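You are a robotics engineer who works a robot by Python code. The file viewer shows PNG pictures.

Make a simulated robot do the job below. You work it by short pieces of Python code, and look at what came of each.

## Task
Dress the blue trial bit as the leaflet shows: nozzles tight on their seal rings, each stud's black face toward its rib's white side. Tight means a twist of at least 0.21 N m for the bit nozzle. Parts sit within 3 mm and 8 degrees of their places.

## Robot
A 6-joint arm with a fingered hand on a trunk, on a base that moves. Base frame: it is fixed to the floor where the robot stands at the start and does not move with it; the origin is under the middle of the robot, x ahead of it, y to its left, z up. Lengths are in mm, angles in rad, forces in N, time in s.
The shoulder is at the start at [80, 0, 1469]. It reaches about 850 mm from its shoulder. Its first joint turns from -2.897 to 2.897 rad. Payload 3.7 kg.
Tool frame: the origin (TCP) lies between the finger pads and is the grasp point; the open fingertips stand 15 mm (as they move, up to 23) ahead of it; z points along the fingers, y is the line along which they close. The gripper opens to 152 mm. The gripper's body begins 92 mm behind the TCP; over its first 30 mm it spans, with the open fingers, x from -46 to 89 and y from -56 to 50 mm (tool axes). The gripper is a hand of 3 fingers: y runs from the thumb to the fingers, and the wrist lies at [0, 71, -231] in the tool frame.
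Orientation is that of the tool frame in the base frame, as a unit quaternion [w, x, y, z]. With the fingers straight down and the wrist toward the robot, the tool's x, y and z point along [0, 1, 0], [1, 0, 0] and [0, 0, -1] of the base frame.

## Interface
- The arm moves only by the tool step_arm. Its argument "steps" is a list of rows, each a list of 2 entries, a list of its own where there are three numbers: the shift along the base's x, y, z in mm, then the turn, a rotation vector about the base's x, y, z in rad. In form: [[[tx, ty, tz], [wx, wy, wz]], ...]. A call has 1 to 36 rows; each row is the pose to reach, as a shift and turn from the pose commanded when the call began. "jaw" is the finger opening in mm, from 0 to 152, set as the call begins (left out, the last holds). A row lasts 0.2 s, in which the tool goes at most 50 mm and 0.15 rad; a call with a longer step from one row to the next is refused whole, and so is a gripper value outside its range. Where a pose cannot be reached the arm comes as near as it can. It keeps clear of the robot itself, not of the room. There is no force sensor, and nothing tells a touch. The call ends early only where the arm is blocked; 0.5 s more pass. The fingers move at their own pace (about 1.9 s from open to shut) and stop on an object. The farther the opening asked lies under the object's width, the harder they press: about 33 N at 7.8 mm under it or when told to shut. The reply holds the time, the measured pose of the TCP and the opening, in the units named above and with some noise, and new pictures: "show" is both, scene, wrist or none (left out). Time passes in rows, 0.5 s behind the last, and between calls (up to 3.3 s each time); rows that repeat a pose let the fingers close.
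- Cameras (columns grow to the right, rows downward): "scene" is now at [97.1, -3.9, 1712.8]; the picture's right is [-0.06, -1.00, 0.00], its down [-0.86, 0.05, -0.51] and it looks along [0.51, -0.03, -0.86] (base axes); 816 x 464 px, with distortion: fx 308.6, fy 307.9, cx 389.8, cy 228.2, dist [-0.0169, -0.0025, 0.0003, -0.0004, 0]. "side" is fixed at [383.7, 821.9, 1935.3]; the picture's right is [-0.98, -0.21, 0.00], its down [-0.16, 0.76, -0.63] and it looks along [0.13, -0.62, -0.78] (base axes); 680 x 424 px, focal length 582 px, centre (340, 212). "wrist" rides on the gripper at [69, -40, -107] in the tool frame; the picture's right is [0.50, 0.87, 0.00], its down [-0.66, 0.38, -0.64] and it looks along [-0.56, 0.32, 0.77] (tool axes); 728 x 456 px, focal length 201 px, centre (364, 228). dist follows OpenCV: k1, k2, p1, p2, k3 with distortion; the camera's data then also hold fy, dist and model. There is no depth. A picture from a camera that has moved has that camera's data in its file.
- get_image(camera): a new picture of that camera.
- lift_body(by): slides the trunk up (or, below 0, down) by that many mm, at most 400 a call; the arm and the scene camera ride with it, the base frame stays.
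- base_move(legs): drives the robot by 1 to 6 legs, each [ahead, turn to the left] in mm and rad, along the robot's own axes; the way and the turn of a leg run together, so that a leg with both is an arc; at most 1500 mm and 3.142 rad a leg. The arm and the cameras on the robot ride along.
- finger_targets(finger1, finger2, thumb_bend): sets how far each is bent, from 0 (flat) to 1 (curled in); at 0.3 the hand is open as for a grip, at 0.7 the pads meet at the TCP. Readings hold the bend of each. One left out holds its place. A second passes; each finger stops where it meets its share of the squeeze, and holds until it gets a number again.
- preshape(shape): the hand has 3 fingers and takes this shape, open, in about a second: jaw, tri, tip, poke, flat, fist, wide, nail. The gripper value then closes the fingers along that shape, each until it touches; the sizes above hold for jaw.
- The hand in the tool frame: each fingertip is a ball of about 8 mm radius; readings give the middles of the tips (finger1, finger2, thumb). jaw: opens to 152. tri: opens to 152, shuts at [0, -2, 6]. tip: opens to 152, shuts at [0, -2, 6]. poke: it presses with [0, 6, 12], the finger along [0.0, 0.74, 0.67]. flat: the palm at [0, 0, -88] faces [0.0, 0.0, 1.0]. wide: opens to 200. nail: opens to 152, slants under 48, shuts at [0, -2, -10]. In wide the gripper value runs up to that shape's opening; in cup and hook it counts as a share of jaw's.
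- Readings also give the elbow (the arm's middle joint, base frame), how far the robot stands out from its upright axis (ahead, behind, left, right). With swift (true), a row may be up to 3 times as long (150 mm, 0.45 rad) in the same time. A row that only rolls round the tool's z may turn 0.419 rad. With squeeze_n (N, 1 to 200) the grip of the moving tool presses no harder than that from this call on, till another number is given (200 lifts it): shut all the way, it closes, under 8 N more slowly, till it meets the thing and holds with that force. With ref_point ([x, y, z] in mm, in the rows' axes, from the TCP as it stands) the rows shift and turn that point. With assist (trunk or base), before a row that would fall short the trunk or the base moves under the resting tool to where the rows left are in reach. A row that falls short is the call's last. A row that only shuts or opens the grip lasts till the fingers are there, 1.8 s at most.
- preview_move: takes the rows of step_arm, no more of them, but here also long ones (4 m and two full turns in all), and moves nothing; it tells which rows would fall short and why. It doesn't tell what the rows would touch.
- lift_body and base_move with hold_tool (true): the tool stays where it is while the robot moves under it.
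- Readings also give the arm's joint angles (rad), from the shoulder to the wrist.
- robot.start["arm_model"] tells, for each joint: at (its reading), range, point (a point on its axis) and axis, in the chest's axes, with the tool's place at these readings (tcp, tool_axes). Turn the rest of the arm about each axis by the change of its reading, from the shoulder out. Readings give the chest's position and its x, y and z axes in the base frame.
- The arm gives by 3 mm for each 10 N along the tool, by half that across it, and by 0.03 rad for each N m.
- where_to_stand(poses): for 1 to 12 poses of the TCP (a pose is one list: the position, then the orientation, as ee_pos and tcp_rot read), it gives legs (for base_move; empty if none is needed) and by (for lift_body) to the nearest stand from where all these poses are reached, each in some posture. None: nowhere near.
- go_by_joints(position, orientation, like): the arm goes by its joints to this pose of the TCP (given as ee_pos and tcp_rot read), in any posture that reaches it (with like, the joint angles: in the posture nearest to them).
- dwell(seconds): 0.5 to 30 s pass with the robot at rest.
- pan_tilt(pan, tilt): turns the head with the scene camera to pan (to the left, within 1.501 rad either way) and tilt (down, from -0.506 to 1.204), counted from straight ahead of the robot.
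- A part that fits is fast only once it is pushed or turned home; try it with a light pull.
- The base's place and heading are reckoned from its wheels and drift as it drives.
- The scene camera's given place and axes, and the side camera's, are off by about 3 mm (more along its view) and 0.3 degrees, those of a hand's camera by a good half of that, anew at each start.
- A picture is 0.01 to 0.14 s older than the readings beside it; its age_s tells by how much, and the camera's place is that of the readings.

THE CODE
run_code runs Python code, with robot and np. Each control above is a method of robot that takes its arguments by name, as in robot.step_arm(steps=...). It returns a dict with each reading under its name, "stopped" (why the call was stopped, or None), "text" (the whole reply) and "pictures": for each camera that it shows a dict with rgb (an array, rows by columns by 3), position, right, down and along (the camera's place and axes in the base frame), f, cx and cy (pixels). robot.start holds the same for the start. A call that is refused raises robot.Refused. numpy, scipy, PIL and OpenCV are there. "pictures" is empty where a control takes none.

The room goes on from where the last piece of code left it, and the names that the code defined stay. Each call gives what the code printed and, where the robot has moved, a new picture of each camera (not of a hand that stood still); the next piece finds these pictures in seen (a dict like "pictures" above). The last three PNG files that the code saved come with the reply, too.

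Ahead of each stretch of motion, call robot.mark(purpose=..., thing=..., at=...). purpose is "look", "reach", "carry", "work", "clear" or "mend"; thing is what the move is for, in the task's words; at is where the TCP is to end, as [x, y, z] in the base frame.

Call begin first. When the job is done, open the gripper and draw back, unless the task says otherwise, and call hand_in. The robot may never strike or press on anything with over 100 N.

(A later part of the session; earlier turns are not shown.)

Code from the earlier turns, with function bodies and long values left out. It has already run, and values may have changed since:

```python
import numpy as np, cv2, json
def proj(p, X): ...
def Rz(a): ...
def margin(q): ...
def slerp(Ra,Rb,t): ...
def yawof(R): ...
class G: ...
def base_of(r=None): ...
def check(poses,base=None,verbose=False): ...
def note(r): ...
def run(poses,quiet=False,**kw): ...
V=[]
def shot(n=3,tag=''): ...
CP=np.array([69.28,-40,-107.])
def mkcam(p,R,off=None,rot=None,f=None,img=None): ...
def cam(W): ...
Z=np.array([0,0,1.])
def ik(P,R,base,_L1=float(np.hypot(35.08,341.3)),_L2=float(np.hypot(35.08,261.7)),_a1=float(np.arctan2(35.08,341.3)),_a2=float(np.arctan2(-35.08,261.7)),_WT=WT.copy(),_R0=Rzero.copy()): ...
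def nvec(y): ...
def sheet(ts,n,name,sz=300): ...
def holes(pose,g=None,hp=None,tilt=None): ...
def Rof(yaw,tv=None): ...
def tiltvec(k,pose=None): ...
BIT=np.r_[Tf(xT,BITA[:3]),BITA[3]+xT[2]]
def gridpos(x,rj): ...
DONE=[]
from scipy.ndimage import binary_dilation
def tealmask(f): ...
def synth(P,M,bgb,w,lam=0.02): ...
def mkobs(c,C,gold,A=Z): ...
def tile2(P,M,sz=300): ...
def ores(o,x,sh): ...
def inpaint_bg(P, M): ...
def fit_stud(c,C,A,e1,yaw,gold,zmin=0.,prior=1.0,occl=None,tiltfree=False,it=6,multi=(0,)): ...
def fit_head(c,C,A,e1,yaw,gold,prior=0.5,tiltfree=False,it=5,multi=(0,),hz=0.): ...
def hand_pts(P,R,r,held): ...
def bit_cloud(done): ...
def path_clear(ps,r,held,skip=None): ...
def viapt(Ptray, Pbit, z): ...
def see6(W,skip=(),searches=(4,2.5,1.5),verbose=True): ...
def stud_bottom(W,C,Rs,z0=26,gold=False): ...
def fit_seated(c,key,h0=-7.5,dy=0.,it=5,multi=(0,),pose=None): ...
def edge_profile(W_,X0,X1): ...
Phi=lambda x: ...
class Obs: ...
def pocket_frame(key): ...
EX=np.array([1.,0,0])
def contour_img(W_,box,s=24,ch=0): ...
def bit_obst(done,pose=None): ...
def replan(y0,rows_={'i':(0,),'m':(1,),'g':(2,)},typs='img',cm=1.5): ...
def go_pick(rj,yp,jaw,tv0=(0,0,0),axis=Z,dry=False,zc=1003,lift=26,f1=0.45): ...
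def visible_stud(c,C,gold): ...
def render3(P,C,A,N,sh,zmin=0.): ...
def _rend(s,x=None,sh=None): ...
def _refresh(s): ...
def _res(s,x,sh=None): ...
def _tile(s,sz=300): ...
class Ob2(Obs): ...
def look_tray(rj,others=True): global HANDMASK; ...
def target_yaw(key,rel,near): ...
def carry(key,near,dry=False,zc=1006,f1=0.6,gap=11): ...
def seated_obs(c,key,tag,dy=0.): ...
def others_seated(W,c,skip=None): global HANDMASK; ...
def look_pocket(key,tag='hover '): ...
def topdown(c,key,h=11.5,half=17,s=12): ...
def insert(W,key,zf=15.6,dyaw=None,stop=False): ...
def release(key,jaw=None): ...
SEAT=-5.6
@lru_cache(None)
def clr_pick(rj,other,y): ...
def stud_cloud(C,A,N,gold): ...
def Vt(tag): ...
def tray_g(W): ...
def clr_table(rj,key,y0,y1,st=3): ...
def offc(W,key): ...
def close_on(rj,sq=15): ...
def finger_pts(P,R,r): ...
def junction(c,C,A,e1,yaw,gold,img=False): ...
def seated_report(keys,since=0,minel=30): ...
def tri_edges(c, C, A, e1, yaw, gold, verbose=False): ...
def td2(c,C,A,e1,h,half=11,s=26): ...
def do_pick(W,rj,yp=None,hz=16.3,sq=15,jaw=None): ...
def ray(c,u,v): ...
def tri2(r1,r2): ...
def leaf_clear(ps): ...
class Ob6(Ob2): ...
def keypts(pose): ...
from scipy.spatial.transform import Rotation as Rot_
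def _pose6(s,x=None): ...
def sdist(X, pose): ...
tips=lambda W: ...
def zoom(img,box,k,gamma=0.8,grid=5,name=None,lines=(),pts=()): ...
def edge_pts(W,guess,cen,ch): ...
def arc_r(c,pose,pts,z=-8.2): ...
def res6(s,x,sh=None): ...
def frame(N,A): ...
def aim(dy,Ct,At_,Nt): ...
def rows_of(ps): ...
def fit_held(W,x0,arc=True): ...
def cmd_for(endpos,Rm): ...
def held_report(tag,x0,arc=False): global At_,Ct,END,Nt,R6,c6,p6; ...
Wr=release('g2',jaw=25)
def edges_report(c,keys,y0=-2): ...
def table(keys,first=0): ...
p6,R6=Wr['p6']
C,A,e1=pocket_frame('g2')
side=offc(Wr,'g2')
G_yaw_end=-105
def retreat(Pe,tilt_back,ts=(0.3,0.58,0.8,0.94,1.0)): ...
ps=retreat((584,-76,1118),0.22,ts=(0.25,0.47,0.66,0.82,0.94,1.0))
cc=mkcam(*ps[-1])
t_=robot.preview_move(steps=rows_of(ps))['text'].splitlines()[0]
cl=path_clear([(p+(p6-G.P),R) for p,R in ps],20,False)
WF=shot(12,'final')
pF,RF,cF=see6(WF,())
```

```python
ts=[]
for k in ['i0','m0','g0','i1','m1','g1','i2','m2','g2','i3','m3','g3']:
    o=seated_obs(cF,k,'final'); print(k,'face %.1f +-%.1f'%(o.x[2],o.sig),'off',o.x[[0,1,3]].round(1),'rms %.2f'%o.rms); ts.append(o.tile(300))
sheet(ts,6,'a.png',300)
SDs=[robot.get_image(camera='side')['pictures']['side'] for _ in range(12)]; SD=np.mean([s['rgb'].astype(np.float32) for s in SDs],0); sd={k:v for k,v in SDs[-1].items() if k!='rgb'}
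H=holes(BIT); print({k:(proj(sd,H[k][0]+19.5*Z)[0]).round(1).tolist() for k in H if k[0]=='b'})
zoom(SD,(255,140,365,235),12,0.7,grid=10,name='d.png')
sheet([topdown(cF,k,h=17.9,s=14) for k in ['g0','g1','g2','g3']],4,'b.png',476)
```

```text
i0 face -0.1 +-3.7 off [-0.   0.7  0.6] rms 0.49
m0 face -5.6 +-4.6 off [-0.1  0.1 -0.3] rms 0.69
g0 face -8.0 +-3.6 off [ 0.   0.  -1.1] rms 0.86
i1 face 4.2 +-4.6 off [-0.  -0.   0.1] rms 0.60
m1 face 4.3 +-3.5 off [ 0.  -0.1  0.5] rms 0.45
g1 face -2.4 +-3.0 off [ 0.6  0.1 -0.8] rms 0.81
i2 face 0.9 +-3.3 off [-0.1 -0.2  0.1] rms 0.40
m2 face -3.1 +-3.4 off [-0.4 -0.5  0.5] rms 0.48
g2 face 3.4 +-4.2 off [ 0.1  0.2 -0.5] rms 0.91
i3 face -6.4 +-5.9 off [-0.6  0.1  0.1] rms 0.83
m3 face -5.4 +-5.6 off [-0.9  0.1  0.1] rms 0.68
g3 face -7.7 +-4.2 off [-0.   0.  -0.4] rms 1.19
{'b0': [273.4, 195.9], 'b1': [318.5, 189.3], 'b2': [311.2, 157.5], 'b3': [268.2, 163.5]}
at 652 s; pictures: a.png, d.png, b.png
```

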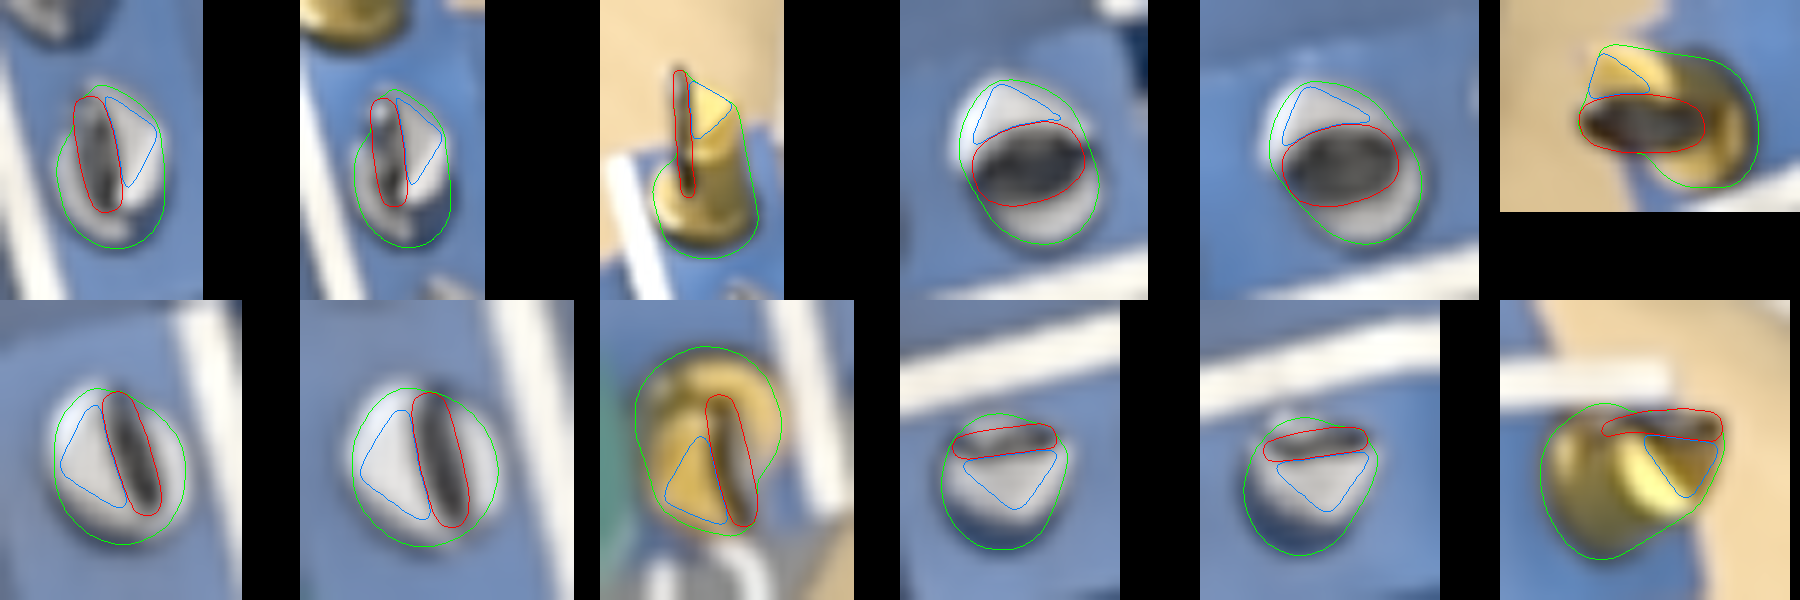

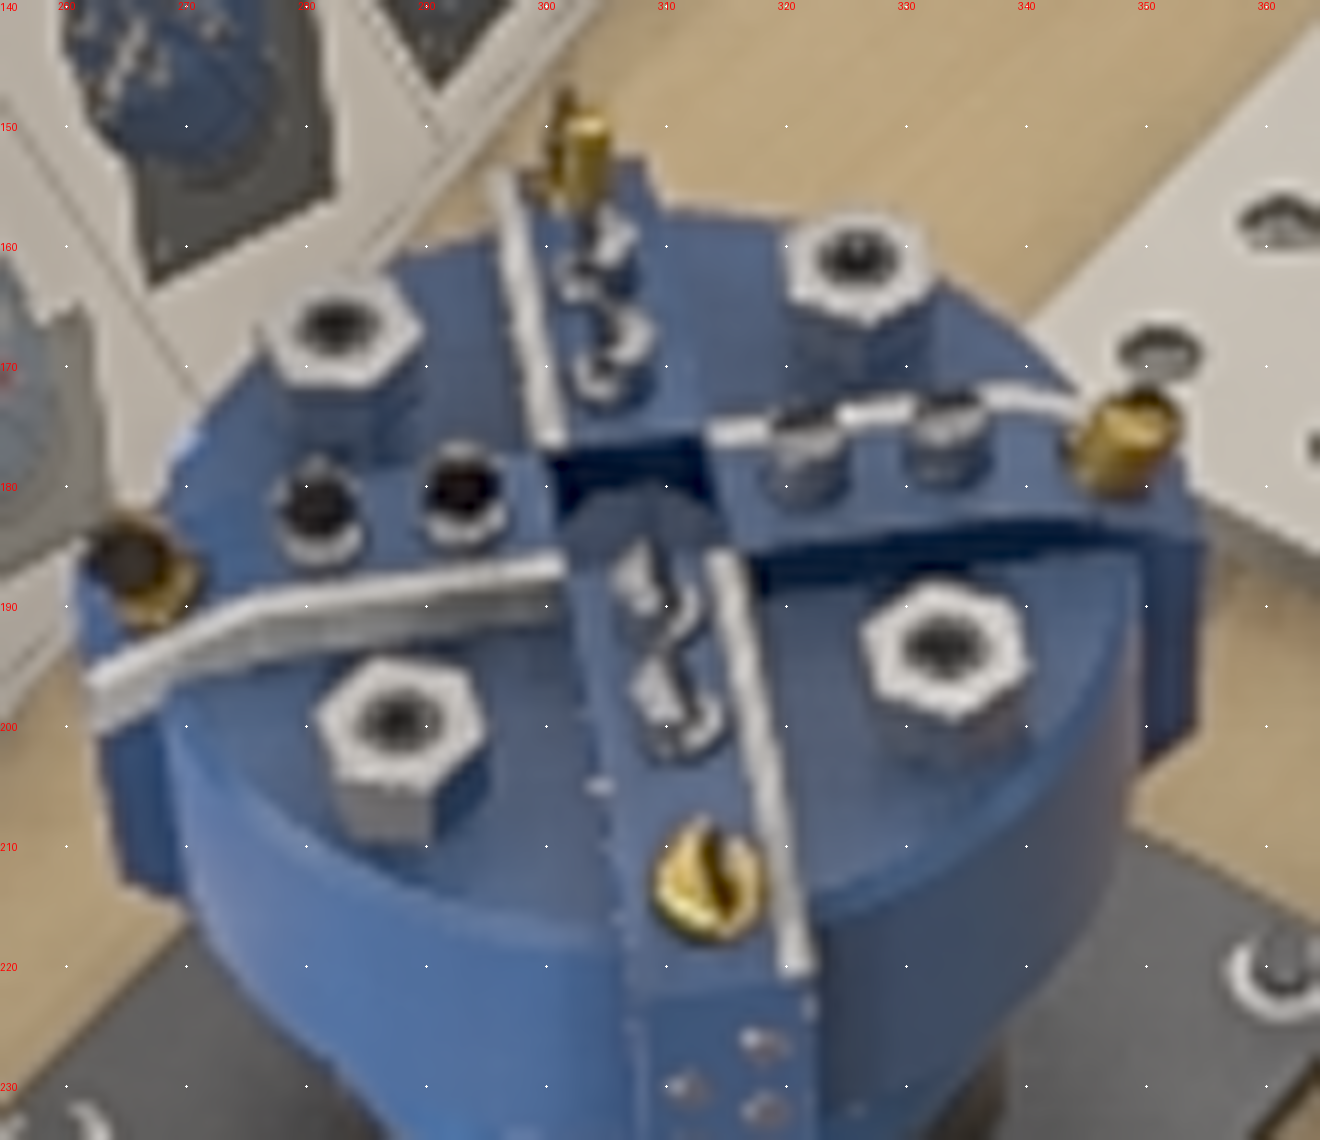

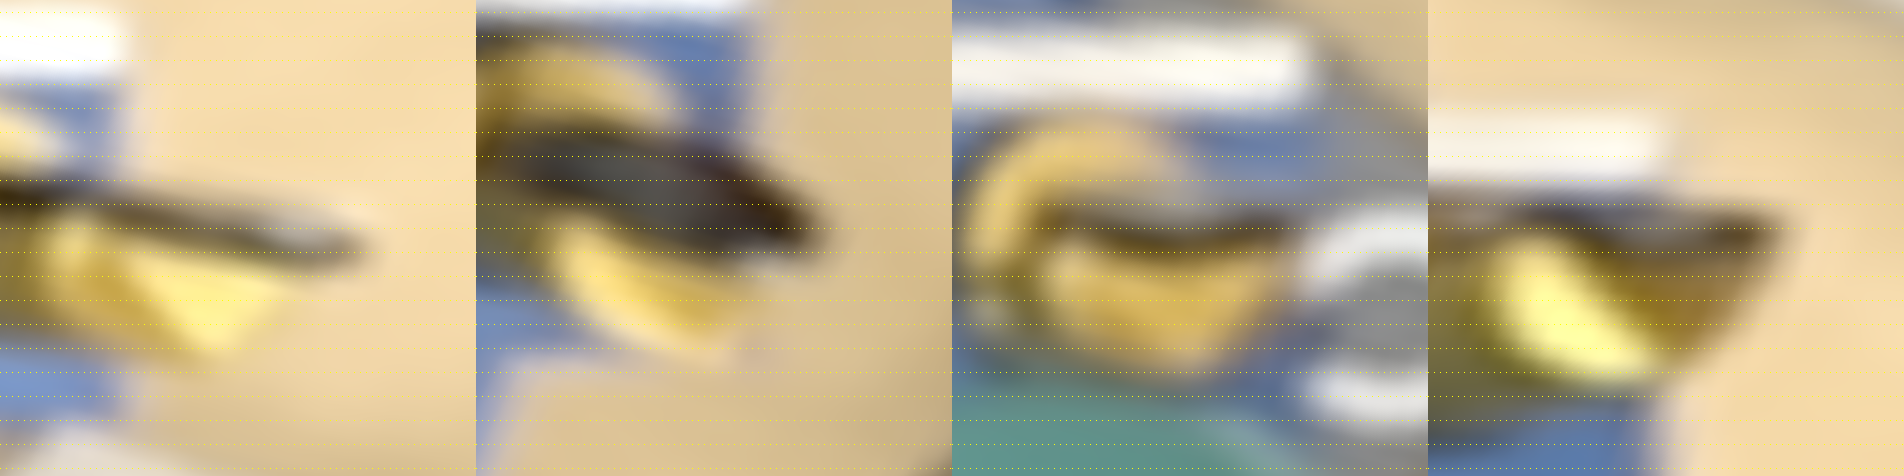

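```python
r=robot.dwell(seconds=8); note(r)
WF2=shot(12,'final b'); _,_,cF2=see6(WF2,())
for k in ['g0','g1','g2','g3']:
    a_,b_=seated_obs(cF,k,'f'),seated_obs(cF2,k,'f'); print(k,'before %.1f after %.1f'%(a_.x[2],b_.x[2]))
for W in V[249:]:
    if 'p6' in W:
        c=mkcam(*W['p6'],img=W['f32']); Ck,Ak,ek=pocket_frame('g3'); u=proj(c,Ck+15*Ak)[0]; v=c['position']-Ck-15*Ak
        if 10<u[0]<718 and 10<u[1]<440:
            o=seated_obs(c,'g3',W['tag']); print('g3',W['tag'],W['rd']['clock'],'az %.0f el %.0f'%(np.degrees(np.arctan2(v@np.cross(Ak,ek),v@ek)),np.degrees(np.arcsin(v@Ak/np.linalg.norm(v)))),'fit %.1f +-%.1f'%(o.x[2],o.sig),o.x[[0,1,3]].round(1))
sheet([topdown(cF2,k,h=17.9,s=14) for k in ['g0','g1','g2','g3']]+[topdown(mkcam(*Vt(t)['p6'],img=Vt(t)['f32']),'g3',h=17.9,s=14) for t in ('released g3','hover g2 c','hover g2 d','released g2')],4,'b.png',476)
```

```text
6dof: corr [-0.13  1.4   1.4 ] [-0.14 -0.02 -0.21] med 0.06 n 0 333 | tool-cmd [-1.35  1.04 -0.12] [-0.06 -0.67 -0.02]
g0 before -8.0 after -8.5
g1 before -2.4 after -1.8
g2 before 3.4 after 3.0
g3 before -7.7 after -10.3
g3 released g3 620.8 az -16 el 54 fit 0.6 +-2.0 [ 0.7 -0.8  0.1]
g3 hover g0 629.5 az 21 el 18 fit -10.5 +-3.8 [ 0.1 -0.3 -1.3]
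g3 deep g0 631.2 az 20 el 14 fit -11.1 +-2.2 [ 0.1 -0.5 -1.4]
g3 released g0 632.3 az 20 el 14 fit -10.8 +-2.1 [ 0.1 -0.5 -1.4]
g3 hover g2 d 646.6 az 121 el 23 fit -4.2 +-2.3 [ 0.   0.1 -0.6]
g3 enter g2 647.7 az 121 el 21 fit -3.3 +-2.1 [ 0.1 -0.1 -0.7]
g3 deep g2 648.6 az 121 el 21 fit -3.3 +-1.9 [-0.  -0.2 -0.7]
g3 released g2 649.9 az 120 el 20 fit -4.0 +-1.9 [-0.  -0.3 -0.7]
g3 final 651.9 az 110 el 42 fit -7.7 +-4.2 [-0.   0.  -0.4]
g3 final b 659.9 az 110 el 42 fit -10.3 +-4.4 [-0.1 -0.  -0.5]
at 660 s; pictures: scene, wrist, side, b.png
```

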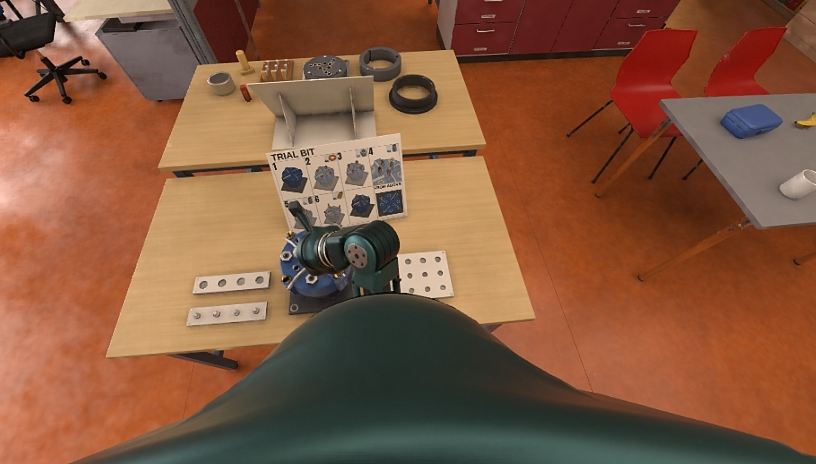

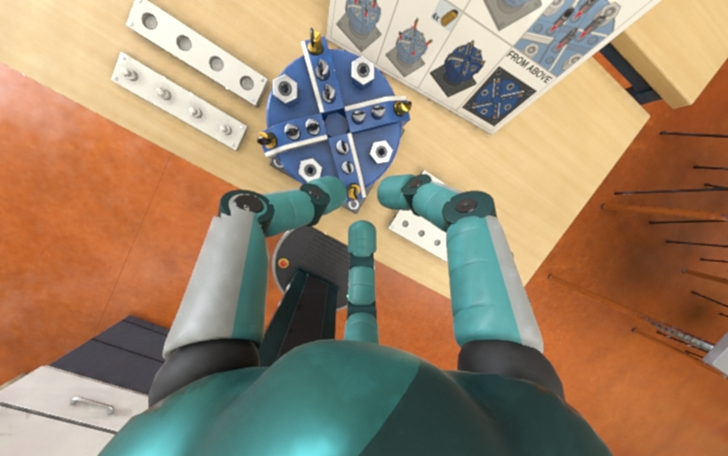

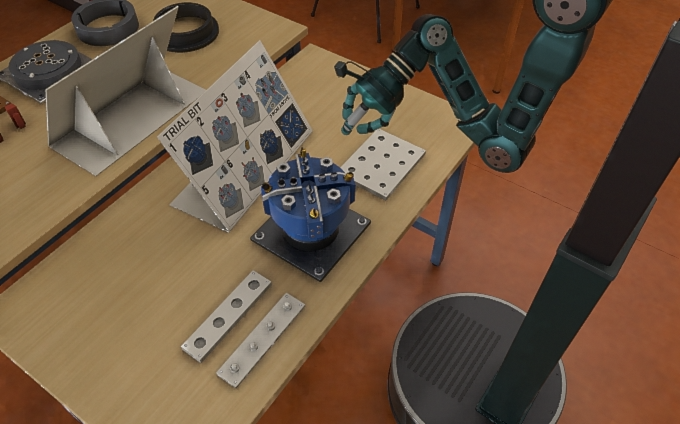

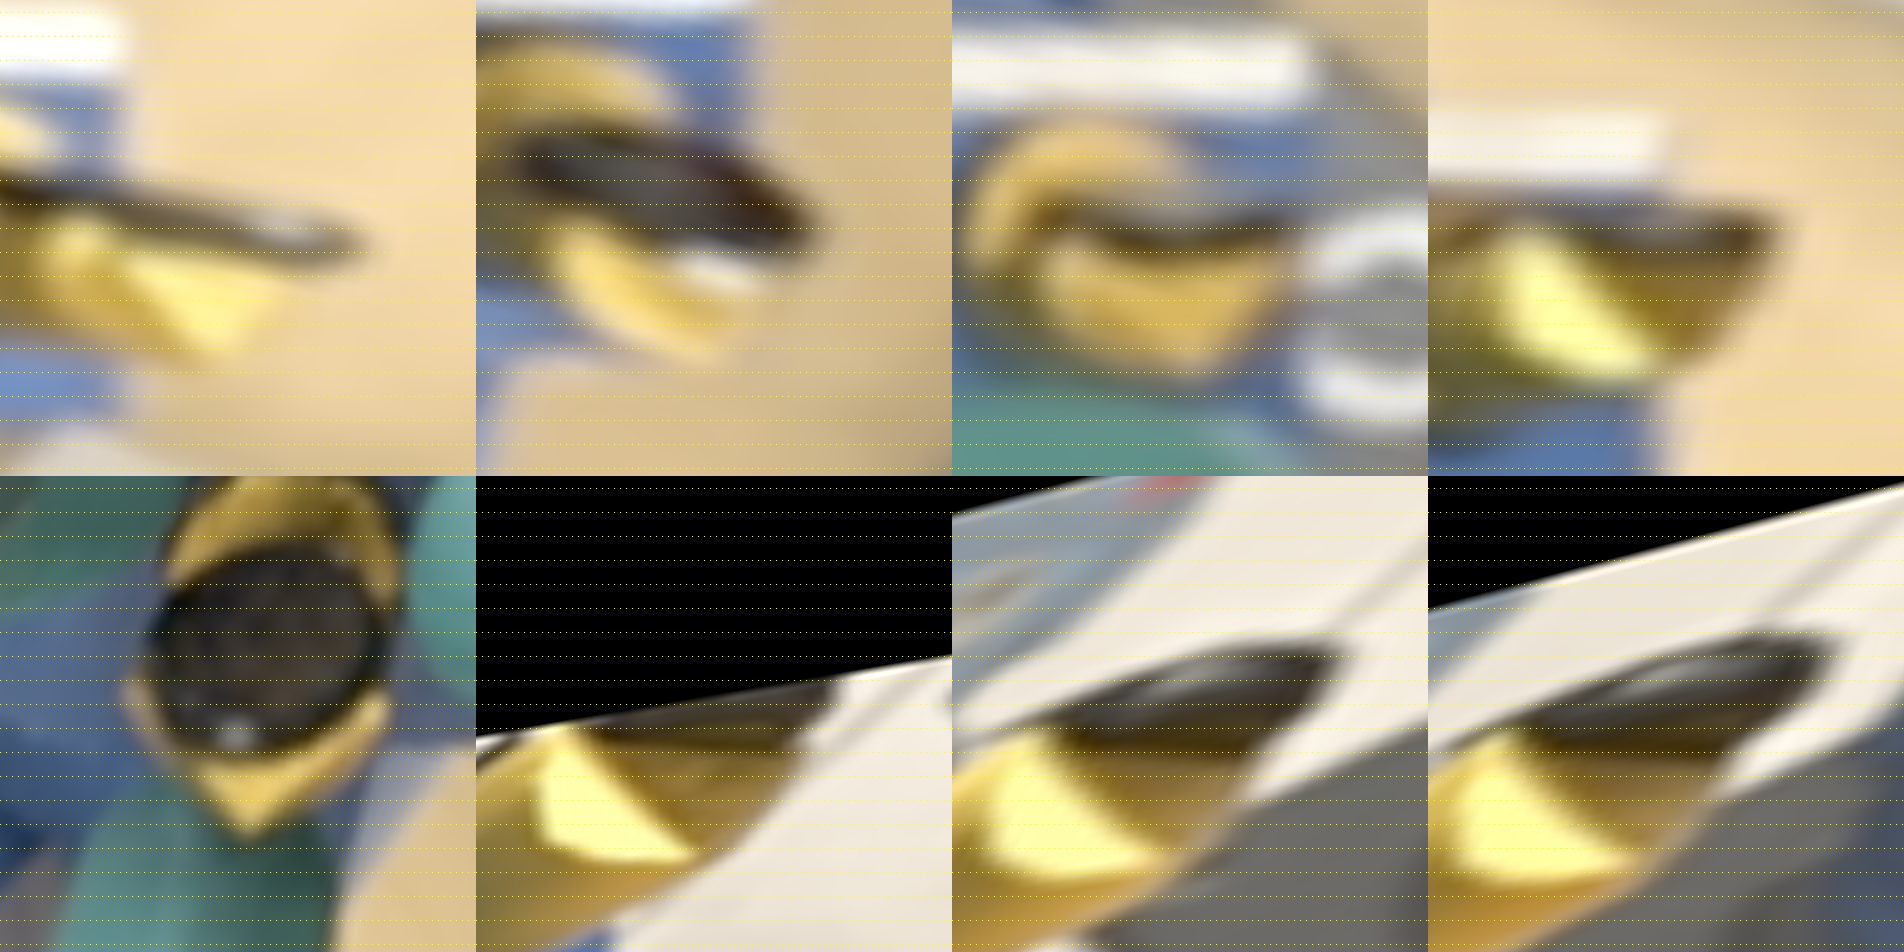

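```python
def camT(W): return cam(W)
OB=[]
def add_tray(tag,rj,yaw):
    W=Vt(tag); g_=W['g'] if 'g' in W else (lambda x:gridpos(np.r_[W['tray'][:4],50,50,8.75,9.9],x)); c=cam(W); v=c['position']-g_(rj)-20*Z; N=nvec(yaw)
    o=Ob2(c,g_(rj),Z,EX,yaw,True,head=True,prior=3,zprior=1.0,tag=tag).fit(); o.true=yaw; o.lab=tag+str(rj); o.az=np.degrees(np.arctan2(v@np.cross(Z,N),v@N)); o.el=np.degrees(np.arcsin(v[2]/np.linalg.norm(v))); o.d=np.linalg.norm(v); OB.append(o)
TRUE={(2,0):138.3,(2,1):157.5,(2,2):170.5,(2,3):184}
for W in V[190:259]:
    if 'tray' in W and W['tag'].startswith(('hover','at')):
        c=cam(W); g_=lambda x:gridpos(np.r_[W['tray'][:4],50,50,8.75,9.9],x); gone={(2,1):240,(2,2):246,(2,0):252,(2,3):258}; i=[id(x) for x in V].index(id(W))
        for rj in TRUE:
            if i<gone[rj] and Vt(W['tag']) is W:
                try:
                    if visible_stud(c,g_(rj),True): add_tray(W['tag'],rj,TRUE[rj])
                except Exception as e: pass
for o in sorted(OB,key=lambda o:o.az): print('%-20s az %4.0f el %2.0f d %3.0f  bias %5.1f +-%.1f'%(o.lab,o.az,o.el,o.d,o.x[2]-o.true,o.sig),o.x[[0,1,3]].round(1))
for k in ['g0','g1','g2','g3']:
    Ck,Ak,ek=pocket_frame(k); v=cF['position']-Ck-15*Ak; print(k,'az %.0f el %.0f d %.0f'%(np.degrees(np.arctan2(v@np.cross(Ak,ek),v@ek)),np.degrees(np.arcsin(v@Ak/np.linalg.norm(v))),np.linalg.norm(v)))
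```

```text
hover 20(2, 3)       az -138 el 35 d 229  bias -10.5 +-3.5 [-0.3  0.  -1. ]
at 20(2, 3)          az -138 el 28 d 216  bias  -0.6 +-1.6 [-0.8 -0.  -0.8]
at 11(2, 2)          az -133 el 62 d 116  bias  -0.6 +-1.1 [-0.1  0.1  0.1]
at 11(2, 3)          az -132 el 46 d 143  bias   2.2 +-1.0 [-0.1  0.2 -0.1]
hover 11(2, 2)       az -131 el 69 d 138  bias  -0.1 +-1.3 [-0.1 -0.  -0.2]
hover 11(2, 3)       az -130 el 53 d 161  bias   2.2 +-1.1 [-0.1  0.1 -0.1]
at 03(2, 3)          az  -75 el 59 d 120  bias  -2.0 +-1.0 [-0.   0.   0.4]
hover 03(2, 3)       az  -75 el 65 d 142  bias  -1.5 +-1.0 [-0.2  0.6  1.6]
hover 10(2, 0)       az  -53 el 61 d 148  bias   1.0 +-1.8 [-0.   0.1  0.5]
hover 00(2, 2)       az  -49 el 31 d 248  bias   3.7 +-2.0 [-0.1 -0.  -0.6]
at 00(2, 2)          az  -48 el 26 d 236  bias   4.1 +-2.3 [-0.1 -0.2 -0.4]
at 01(2, 3)          az  -42 el 34 d 184  bias   1.9 +-1.0 [-0.1  0.   0.2]
at 13(2, 3)          az  -41 el 40 d 160  bias   4.7 +-1.9 [ 0.  -0.3  0.1]
hover 01 b(2, 3)     az  -41 el 40 d 199  bias   1.9 +-1.2 [-0.1 -0.1  0.1]
hover 01(2, 3)       az  -41 el 40 d 199  bias   1.9 +-1.1 [-0.1 -0.1  0.1]
hover 13(2, 3)       az  -41 el 47 d 179  bias   4.4 +-3.2 [-0.2 -0.   0.1]
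hover 12(2, 3)       az  -11 el 58 d 151  bias   1.0 +-1.4 [-0.7  0.3  1.3]
at 12(2, 3)          az  -10 el 53 d 129  bias   1.4 +-1.7 [-0.9  0.3  1.4]
at 01(2, 2)          az   -9 el 35 d 179  bias  25.6 +-160.0 [-0.1 -0.4 -0.4]
hover 01 b(2, 2)     az   -9 el 41 d 195  bias -17.1 +-113.0 [0.2 0.1 0.3]
hover 01(2, 2)       az   -9 el 41 d 195  bias -17.1 +-109.9 [0.3 0.1 0.3]
hover 21(2, 2)       az    7 el 73 d 139  bias  -3.0 +-1.5 [-0.1  0.   1.1]
at 21b(2, 2)         az    9 el 68 d 110  bias  -4.2 +-1.4 [-0.2 -0.1  1.2]
at 21(2, 2)          az   10 el 69 d 112  bias  -4.4 +-1.4 [-0.2 -0.2  1.2]
hover 00(2, 0)       az   11 el 37 d 215  bias  -6.9 +-6.0 [-0.1 -0.2 -0.6]
at 00(2, 0)          az   12 el 30 d 201  bias -10.8 +-5.7 [ 0.2 -0.4 -0.4]
at 13(2, 1)          az   30 el 37 d 170  bias  -1.4 +-1.9 [-0.1 -0.   0.3]
hover 13(2, 1)       az   31 el 44 d 189  bias  -1.9 +-1.9 [-0.   0.   0.1]
at 01(2, 0)          az   56 el 30 d 209  bias  -2.8 +-1.8 [-0.   0.1  0.1]
hover 01 b(2, 0)     az   57 el 35 d 223  bias  -3.3 +-2.3 [-0.1  0.1 -0.2]
hover 01(2, 0)       az   57 el 35 d 223  bias  -3.3 +-2.3 [-0.1  0.  -0.1]
hover 12(2, 1)       az   58 el 42 d 192  bias  -2.9 +-2.0 [-0.1  0.4 -0.5]
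at 12(2, 1)          az   59 el 36 d 176  bias  -1.2 +-1.5 [-0.3  0.2 -0.2]
at 13(2, 0)          az   65 el 32 d 195  bias   2.1 +-0.9 [0.1 0.1 0.1]
hover 13(2, 0)       az   65 el 38 d 212  bias   0.6 +-1.1 [-0.1  0.2  0.1]
at 22(2, 0)          az   72 el 40 d 159  bias   1.0 +-1.2 [-0.3  0.1  0.2]
hover 22(2, 0)       az   72 el 47 d 180  bias   1.7 +-2.0 [ 0.1  0.6 -0.3]
hover 21(2, 0)       az   91 el 48 d 179  bias  -0.7 +-2.8 [ 0.  -0.3  0.4]
at 21b(2, 0)         az   92 el 40 d 158  bias   0.3 +-2.3 [ 0.2  0.1 -0.1]
at 21(2, 0)          az   92 el 41 d 160  bias   1.0 +-2.0 [ 0.3  0.1 -0.1]
hover 11(2, 0)       az  133 el 65 d 142  bias  -0.7 +-1.3 [-0.1  0.3 -0.6]
at 11(2, 0)          az  137 el 59 d 119  bias  -1.5 +-1.1 [-0.3  0.7 -1. ]
hover 11(2, 1)       az  166 el 79 d 131  bias   0.4 +-1.8 [ 0.  -0.1 -0.1]
at 11(2, 1)          az  173 el 75 d 106  bias   0.7 +-1.4 [-0.3  0.  -0.4]
g0 az 87 el 34 d 343
g1 az 68 el 47 d 314
g2 az 96 el 61 d 293
g3 az 110 el 42 d 324
at 660 s; pictures: none, as the robot has not moved
```

```python
C,A,e1=pocket_frame('g0'); tv=tiltvec(0); Y=np.vstack(bit_cloud([d for d in DONE if d!='g0']))
for yaw in (-120,-127,-133,-140,-147,-153,-180,-187,-195,-205):
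    R=Rof(yaw,tv); N=R.T@e1; out=[]
    for h in (45,15):
        P=C+h*A; q=ik(P,R,base_of()); out.append('%.2f'%margin(q) if q is not None else None)
    X,rad=hand_pts(C+15*A,R,20.3,False); cl=(np.linalg.norm(X[:,None]-Y[None],axis=2)-rad[:,None]).min()
    pv=robot.preview_move(steps=rows_of([(C+45*A,R),(C+15*A,R)]))['text'].splitlines()[0]
    cc=mkcam(C+45*A,R); v=cc['position']-C-15*A
    print(yaw,'rel %.0f'%(np.degrees(np.arctan2(N[0],N[1]))%360),out,'clr %.1f'%cl,'view az %.0f el %.0f'%(np.degrees(np.arctan2(v@np.cross(A,e1),v@e1)),np.degrees(np.arcsin(v@A/np.linalg.norm(v)))),np.round(q,2),pv[:150])
for t in ('pinch i2','turned i2','released i2 b','released i2'):
    W=Vt(t); p,R=W['p6']; Ck,Ak,ek=pocket_frame('i2'); N=R.T@ek; print(t,'rel %.0f'%(np.degrees(np.arctan2(N[0],N[1]))%360),(R.T@(Ck-p)).round(1),W['rd']['fingertips'],'yaw %.1f'%yawof(R),np.round(junction(mkcam(p,R,img=W['f32']),Ck+SEAT*Ak,Ak,ek,0,False),1))
```

```text
Traceback (most recent call last):
  File "code238", line 9, in <module>
    print(yaw,'rel %.0f'%(np.degrees(np.arctan2(N[0],N[1]))%360),out,'clr %.1f'%cl,'view az %.0f el %.0f'%(np.degrees(np.arctan2(v@np.cross(A,e1),v@e1)),np.degrees(np.arcsin(v@A/np.linalg.norm(v)))),np.round(q,2),pv[:150])
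                                                                                                                                                                                                       ~~~~~~~~^^^^^
TypeError: unsupported operand type(s) for *: 'NoneType' and 'float'
at 660 s; pictures: scene, wrist, side
```

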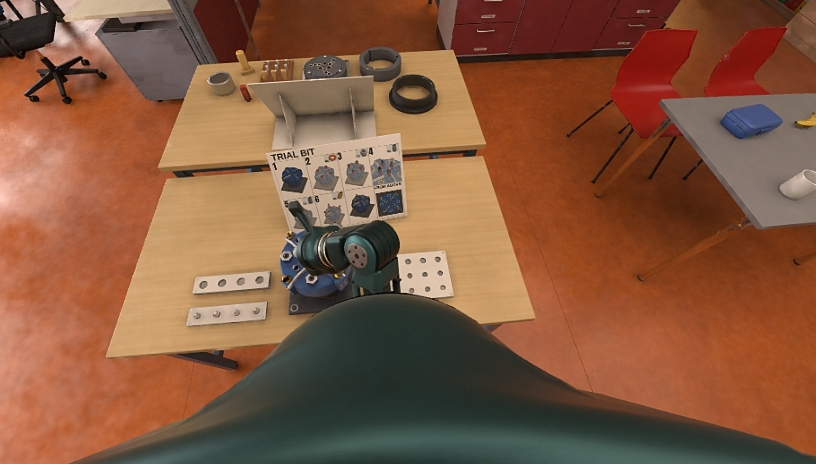

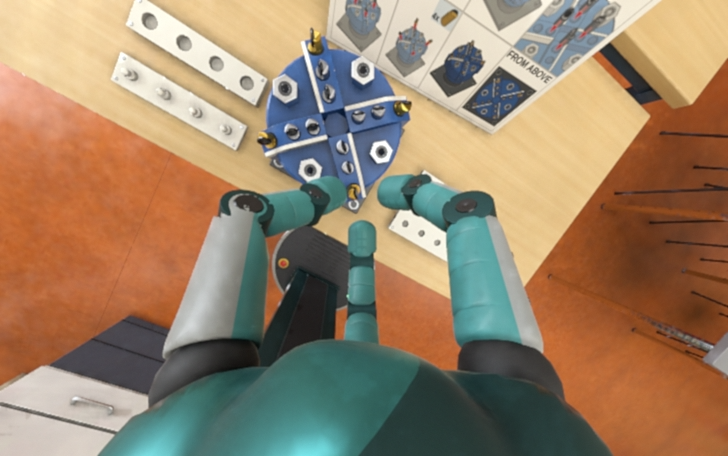

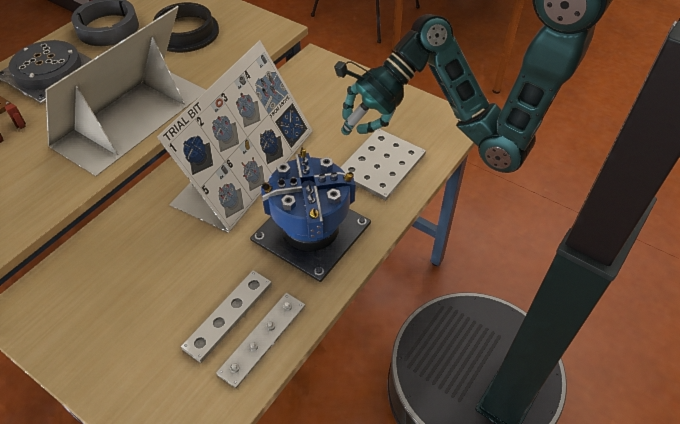

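```python
C,A,e1=pocket_frame('g0'); Hd=C+17.9*A; Y=np.vstack(bit_cloud(DONE)); e2=np.cross(A,e1)
TM=binary_dilation(tealmask(WF2['f32'])|(np.arange(456)[:,None]>188)&(abs(np.arange(728)[None]-362)<190),iterations=6)
Rv=Rof(-105,np.zeros(3)); R_now=G.R.copy(); cand=[]
for tb in (-0.3,0,0.25,0.5):
  for dyaw in (-25,0,20):
    R=Rz(np.radians(dyaw))@Rot_.from_rotvec(Rot_.from_matrix(Rv@R_now.T).as_rotvec()*tb).as_matrix()@R_now
    for az in (120,135,150):
      for el in (48,55,62):
        for d in (150,165,180):
            v=np.sin(np.radians(el))*A+np.cos(np.radians(el))*(np.cos(np.radians(az))*e1+np.sin(np.radians(az))*e2); P=Hd+d*v-R@CP
            q=ik(P,R,base_of())
            if q is None or margin(q)<0.1: continue
            cc=mkcam(P,R); u=proj(cc,Hd)[0]
            if not(40<u[0]<690 and 30<u[1]<420) or TM[int(u[1])-14:int(u[1])+14,int(u[0])-14:int(u[0])+14].any(): continue
            X,rad=hand_pts(P,R,20.3,False); cl=(np.linalg.norm(X[:,None]-Y[None],axis=2)-rad[:,None]).min()
            if cl<18: continue
            sc_=np.linalg.norm(proj(cc,Hd+e2)-proj(cc,Hd))
            cand.append((round(float(sc_),2),tb,dyaw,az,el,d,P.round(0).tolist(),u.round(0).tolist(),int(cl),round(float(margin(q)),2),leaf_clear([(P,R)])[0],R))
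cand.sort(key=lambda x:-x[0]*(1+0.004*(x[3]-120)))
for x in cand[:25]: print(x[:-1])
```

```text
(1.74, 0.5, 20, 150, 48, 180, [773.0, -133.0, 981.0], [167.0, 95.0], 21, 0.33, 109)
(1.58, 0.25, 20, 150, 48, 180, [787.0, -127.0, 976.0], [171.0, 133.0], 23, 0.42, 100)
(1.56, 0.25, 20, 150, 55, 165, [789.0, -102.0, 972.0], [209.0, 159.0], 19, 0.46, 102)
(1.54, 0.5, 20, 150, 55, 180, [779.0, -114.0, 990.0], [209.0, 126.0], 28, 0.34, 113)
(1.52, 0.5, 20, 150, 62, 165, [781.0, -89.0, 983.0], [242.0, 150.0], 18, 0.38, 115)
(1.5, 0, 20, 150, 48, 180, [801.0, -122.0, 973.0], [172.0, 167.0], 25, 0.51, 90)
(1.68, 0.5, 20, 120, 48, 180, [719.0, -108.0, 1000.0], [256.0, 36.0], 20, 0.17, 170)
(1.52, 0.5, 20, 135, 55, 180, [755.0, -107.0, 999.0], [239.0, 98.0], 25, 0.25, 140)
(1.51, 0.5, 20, 135, 62, 165, [763.0, -84.0, 990.0], [264.0, 129.0], 19, 0.31, 135)
(1.42, 0.25, 20, 150, 55, 180, [793.0, -108.0, 985.0], [209.0, 159.0], 31, 0.43, 103)
(1.39, 0.5, 20, 150, 62, 180, [785.0, -94.0, 996.0], [242.0, 151.0], 33, 0.35, 117)
(1.42, 0.5, 0, 135, 62, 165, [753.0, -68.0, 990.0], [276.0, 159.0], 18, 0.52, 151)
(1.41, 0.5, 0, 135, 55, 180, [746.0, -91.0, 999.0], [248.0, 140.0], 20, 0.45, 155)
(1.49, 0.5, 20, 120, 55, 180, [733.0, -93.0, 1006.0], [275.0, 80.0], 22, 0.2, 165)
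(1.49, 0.5, 20, 120, 62, 165, [746.0, -73.0, 995.0], [291.0, 115.0], 18, 0.27, 155)
(1.38, 0.5, 20, 135, 62, 180, [766.0, -88.0, 1004.0], [264.0, 130.0], 34, 0.28, 138)
(1.36, 0.25, 20, 135, 55, 180, [769.0, -101.0, 994.0], [240.0, 133.0], 23, 0.35, 130)
(1.44, 0.5, 0, 120, 62, 165, [737.0, -57.0, 995.0], [295.0, 137.0], 18, 0.49, 170)
(1.43, 0.5, 0, 120, 55, 180, [724.0, -77.0, 1006.0], [272.0, 111.0], 21, 0.41, 181)
(1.3, 0.5, 0, 135, 62, 180, [756.0, -72.0, 1004.0], [277.0, 159.0], 31, 0.48, 154)
(1.36, 0.5, 20, 120, 62, 180, [747.0, -77.0, 1009.0], [291.0, 116.0], 31, 0.24, 160)
(1.27, 0, 20, 135, 55, 180, [783.0, -95.0, 990.0], [239.0, 165.0], 24, 0.45, 121)
(1.27, 0.25, 20, 135, 62, 180, [779.0, -82.0, 999.0], [263.0, 161.0], 27, 0.38, 129)
(1.31, 0.5, 0, 120, 62, 180, [738.0, -61.0, 1009.0], [295.0, 137.0], 31, 0.45, 175)
(1.3, 0.25, 20, 120, 55, 180, [747.0, -87.0, 1001.0], [274.0, 116.0], 20, 0.31, 156)
at 660 s; pictures: none, as the robot has not moved
```

```python
x=[x for x in cand if x[1:6]==(0.5,20,135,55,180)][0]; Pl=np.array(x[6])+np.array([0,0,3.]); Rl=x[-1]
B0,B1,B2=G.P.copy(),np.array([745,-104,1085.]),Pl; ps=[]
for t in (0.05,0.16,0.3,0.46,0.63,0.79,0.92,1.0): ps.append(((1-t)**2*B0+2*t*(1-t)*B1+t*t*B2,slerp(G.R,Rl,t)))
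t_=robot.preview_move(steps=rows_of(ps))['text'].splitlines()[0]; cl=path_clear(ps,20.3,False); print(t_,cl,[int(np.linalg.norm(b[0]-a_[0])) for a_,b in zip([(G.P,G.R)]+ps,ps)],[round(float(margin(ik(p,R,base_of()))),2) for p,R in ps])
assert t_.startswith('every') and min(cl)>=20
robot.mark(purpose='look',thing='gold stud',at=[round(float(v)) for v in Pl])
r=run(ps)
WL=shot(12,'look g0'); pL,RL,cL=see6(WL,())
edges_report(cL,['g0','m0','i0','i1','m1','g1'],y0=-4)
o=seated_obs(cL,'g0','look'); print('g0 fit %.1f +-%.1f'%(o.x[2],o.sig),o.x[[0,1,3]].round(1))
Wq=Vt('released g0'); sheet([topdown(cL,'g0',h=17.5,s=18),topdown(mkcam(*Wq['p6'],img=Wq['f32']),'g0',h=17.5,s=18),o.tile(612)],3,'b.png',612)
```

```text
every row is in reach [99, 99, 99, 90, 70, 54, 39, 29] [16, 33, 38, 37, 34, 28, 21, 13] [0.16, 0.17, 0.17, 0.18, 0.2, 0.21, 0.23, 0.24]
t 662.0 stop None pos [755.3, -107.3, 1000.8] err [ 0.3 -0.3 -1.2] rerr(deg) [ 0.35 -0.41  0.24] yaw -86.7 w 25.9 zc 1468.8
   tips [[17.4, 10.2, 6.6], [-17.3, 10.1, 6.7], [0.5, -20.2, 6.0]] q [-0.124, 0.583, 0.0, 1.183, 0.815, -1.765, 1.311]
6dof: corr [-0.15  0.91  1.53] [-0.05 -0.06 -0.22] med 0.10 n 0 292 | tool-cmd [-0.97 -0.92 -1.24] [ 0.26 -0.59  0.19]
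g0 az 134 el 54 d 184 tri [(-3.0, 54, 12), (-4.0, 38, 12)] junction [-3.22  0.18 46.42]
m0 az -158 el 63 d 178 tri [(-5.0, 29, 12), (-1.2, 23, 12)] junction [-5.29  0.02 51.99]
i0 az -143 el 59 d 185 tri [(5.8, 2, 12), (10.0, 30, 12)] junction [-5.97  0.49  4.82]
i1 az 130 el 49 d 211 tri [(-18.0, 16, 12), (7.8, 18, 12)] junction [-8.49  0.66 20.87]
m1 az 124 el 45 d 226 tri [(-0.8, 34, 12), (9.8, 20, 12)] junction [21.1   0.35 31.87]
g1 az 112 el 18 d 257 tri [(3.2, 4, 12), (-0.5, 8, 12)] junction [13.09  0.06 54.65]
g0 fit -4.5 +-1.8 [-0.1  0.1 -0.4]
at 662 s; pictures: scene, wrist, side, b.png
```

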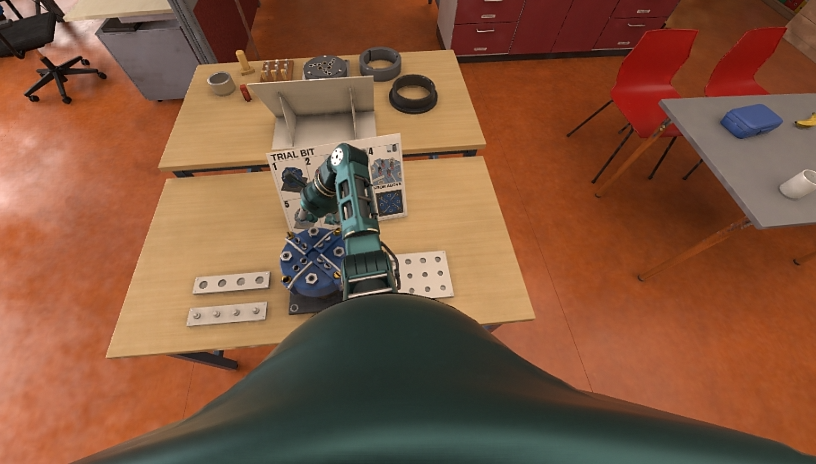

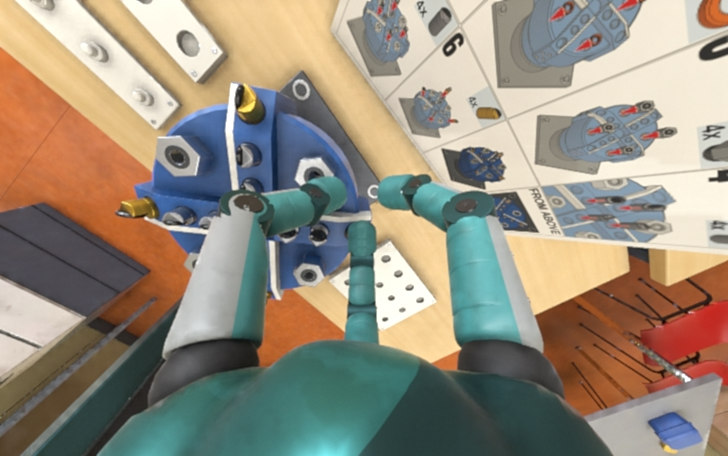

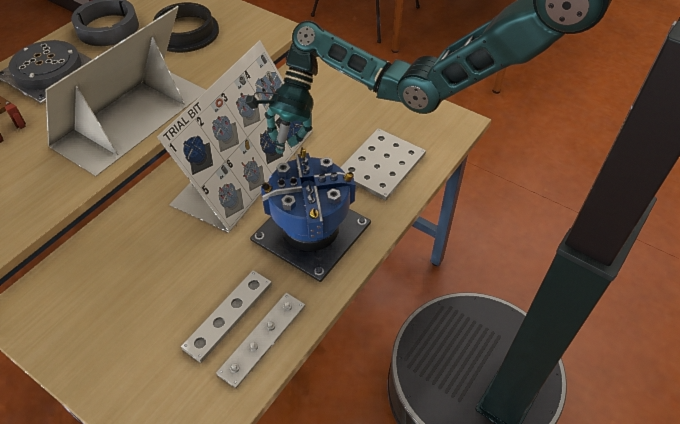

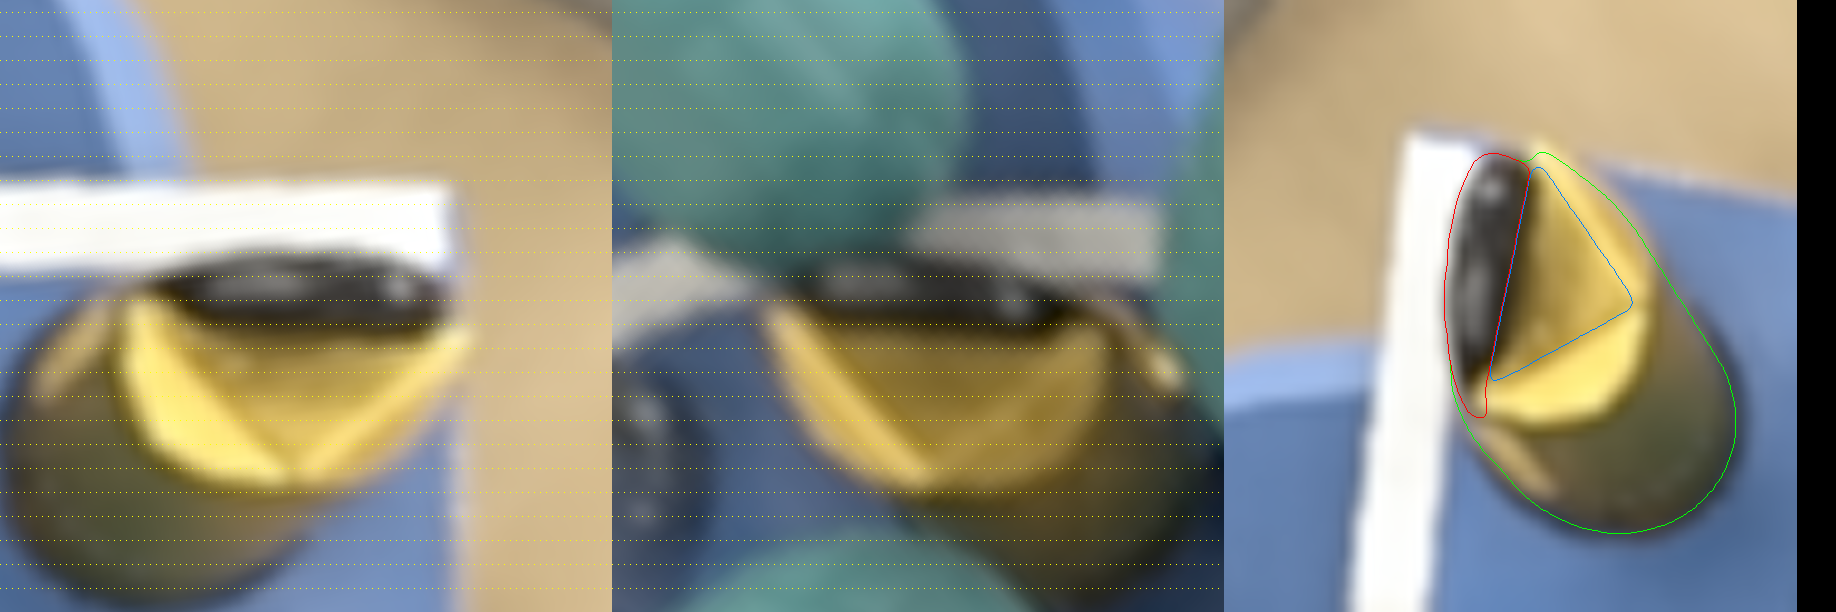

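```python
B0,B1,B2=G.P.copy(),np.array([735,-115,1075.]),np.array([620,-225,1100.]); ps=[]
Re=slerp(G.R,R_now,0.5)
for t in (0.08,0.24,0.42,0.6,0.77,0.91,1.0): ps.append(((1-t)**2*B0+2*t*(1-t)*B1+t*t*B2,slerp(G.R,Re,t)))
t_=robot.preview_move(steps=rows_of(ps))['text'].splitlines()[0]; cl=path_clear(ps,48,False); print(t_,cl,leaf_clear(ps),[int(np.linalg.norm(b[0]-a_[0])) for a_,b in zip([(G.P,G.R)]+ps,ps)],[round(float(margin(ik(p,R,base_of()))),2) for p,R in ps])
assert t_.startswith('every') and min(cl)>=12
robot.mark(purpose='clear',thing='blue trial bit',at=[round(float(v)) for v in B2])
r=run(ps,jaw=70)
WE=shot(10,'end'); SD2=np.mean([robot.get_image(camera='side')['pictures']['side']['rgb'].astype(np.float32) for _ in range(12)],0)
sheet([np.array(zoom(SD,(255,135,365,245),7,0.7,grid=0)),np.array(zoom(SD2,(255,135,365,245),7,0.7,grid=0))],2,'d.png',770)
```

```text
would fall short: row 5, 6, 7 (row 5: joint 5 at its end (1 is at the shoulder); short by 12.0 mm and 0.0 rad; no clear posture reaches the last pose from here; it does with the base -100.0 mm ahead and 0.0 to the left; it does with the tool turned by [-0.035, -0.262, -0.017] rad about the base axes; with assist the robot looks for a place from which the rows are in reach) [18, 33, 57, 83, 99, 99, 99] [149, 167, 188, 211, 234, 254, 268] [12, 24, 31, 37, 41, 39, 27] [0.22, 0.16, 0.1, 0.03, -0.04, -0.1, -0.15]
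Traceback (most recent call last):
  File "code241", line 5, in <module>
    assert t_.startswith('every') and min(cl)>=12
           ^^^^^^^^^^^^^^^^^^^^^^^^^^^^^^^^^^^^^^
AssertionError
at 662 s; pictures: scene, wrist, side
```

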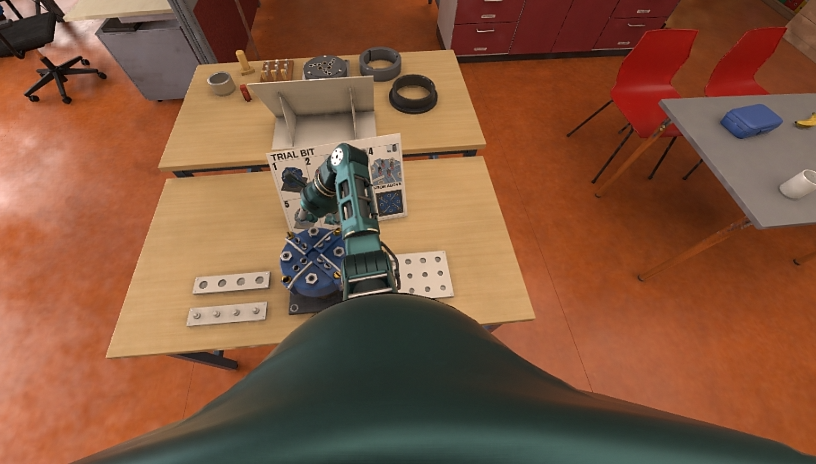

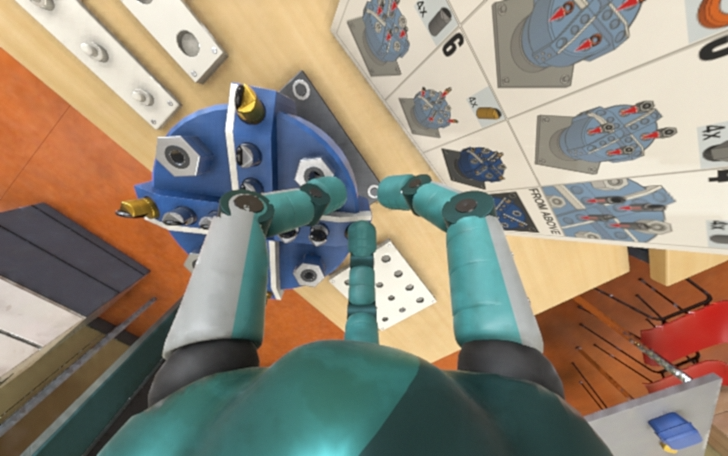

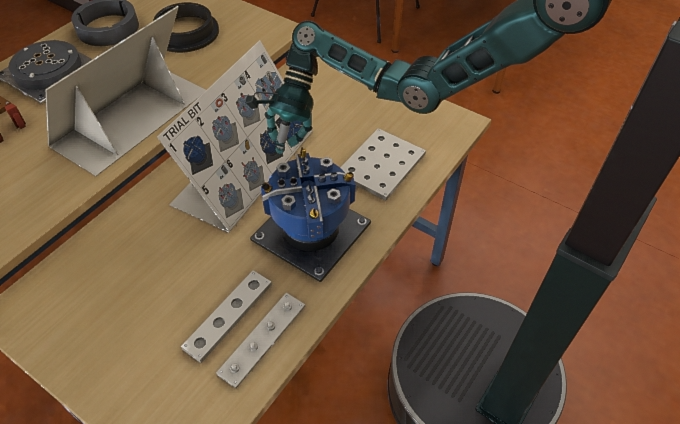

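```python
C3,A3,e3=pocket_frame('g3'); H3=C3+17.9*A3; best=[]
for Pe in [(620,-250,1040),(630,-240,1050),(640,-230,1060),(615,-225,1060)]:
  for tb in (-0.3,-0.1,0.1):
    for dyaw in (-20,0,15):
        R=Rz(np.radians(dyaw))@Rot_.from_rotvec(Rot_.from_matrix(Rv@R_now.T).as_rotvec()*tb).as_matrix()@R_now
        B0,B1,B2=G.P.copy(),np.array([735,-120,1062.]),np.array(Pe,float)
        ps=[((1-t)**2*B0+2*t*(1-t)*B1+t*t*B2,slerp(G.R,R,t)) for t in (0.08,0.24,0.42,0.6,0.77,0.91,1.0)]
        m=check(ps); cc=mkcam(*ps[-1]); u=proj(cc,H3)[0]; v=cc['position']-H3; ang=np.linalg.norm(Rot_.from_matrix(R@G.R.T).as_rotvec())
        if m>0.08 and 30<u[0]<700 and 20<u[1]<150 and ang<0.7: best.append((round(float(m),2),Pe,tb,dyaw,u.round(0).tolist(),'az %.0f el %.0f d %.0f'%(np.degrees(np.arctan2(v@np.cross(A3,e3),v@e3)),np.degrees(np.arcsin(v@A3/np.linalg.norm(v))),np.linalg.norm(v)),round(float(ang),2),ps))
for b in best: print(b[:-1])
```

```text
(0.23, (620, -250, 1040), -0.3, 0, [241.0, 97.0], 'az 162 el 58 d 255', 0.57)
(0.17, (620, -250, 1040), -0.1, 0, [238.0, 80.0], 'az 163 el 60 d 250', 0.49)
(0.1, (620, -250, 1040), 0.1, 0, [235.0, 62.0], 'az 164 el 63 d 245', 0.43)
(0.24, (630, -240, 1050), -0.3, 0, [255.0, 115.0], 'az 157 el 60 d 257', 0.57)
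(0.18, (630, -240, 1050), -0.1, 0, [254.0, 99.0], 'az 157 el 63 d 252', 0.49)
(0.11, (630, -240, 1050), 0.1, 0, [253.0, 83.0], 'az 157 el 65 d 247', 0.43)
(0.24, (640, -230, 1060), -0.3, 0, [268.0, 130.0], 'az 150 el 62 d 259', 0.57)
(0.19, (640, -230, 1060), -0.1, 0, [268.0, 116.0], 'az 150 el 65 d 255', 0.49)
(0.12, (640, -230, 1060), 0.1, 0, [268.0, 101.0], 'az 149 el 68 d 250', 0.43)
(0.22, (615, -225, 1060), -0.3, 0, [275.0, 107.0], 'az 150 el 57 d 266', 0.57)
(0.15, (615, -225, 1060), -0.1, 0, [275.0, 91.0], 'az 149 el 59 d 261', 0.49)
at 662 s; pictures: none, as the robot has not moved
```

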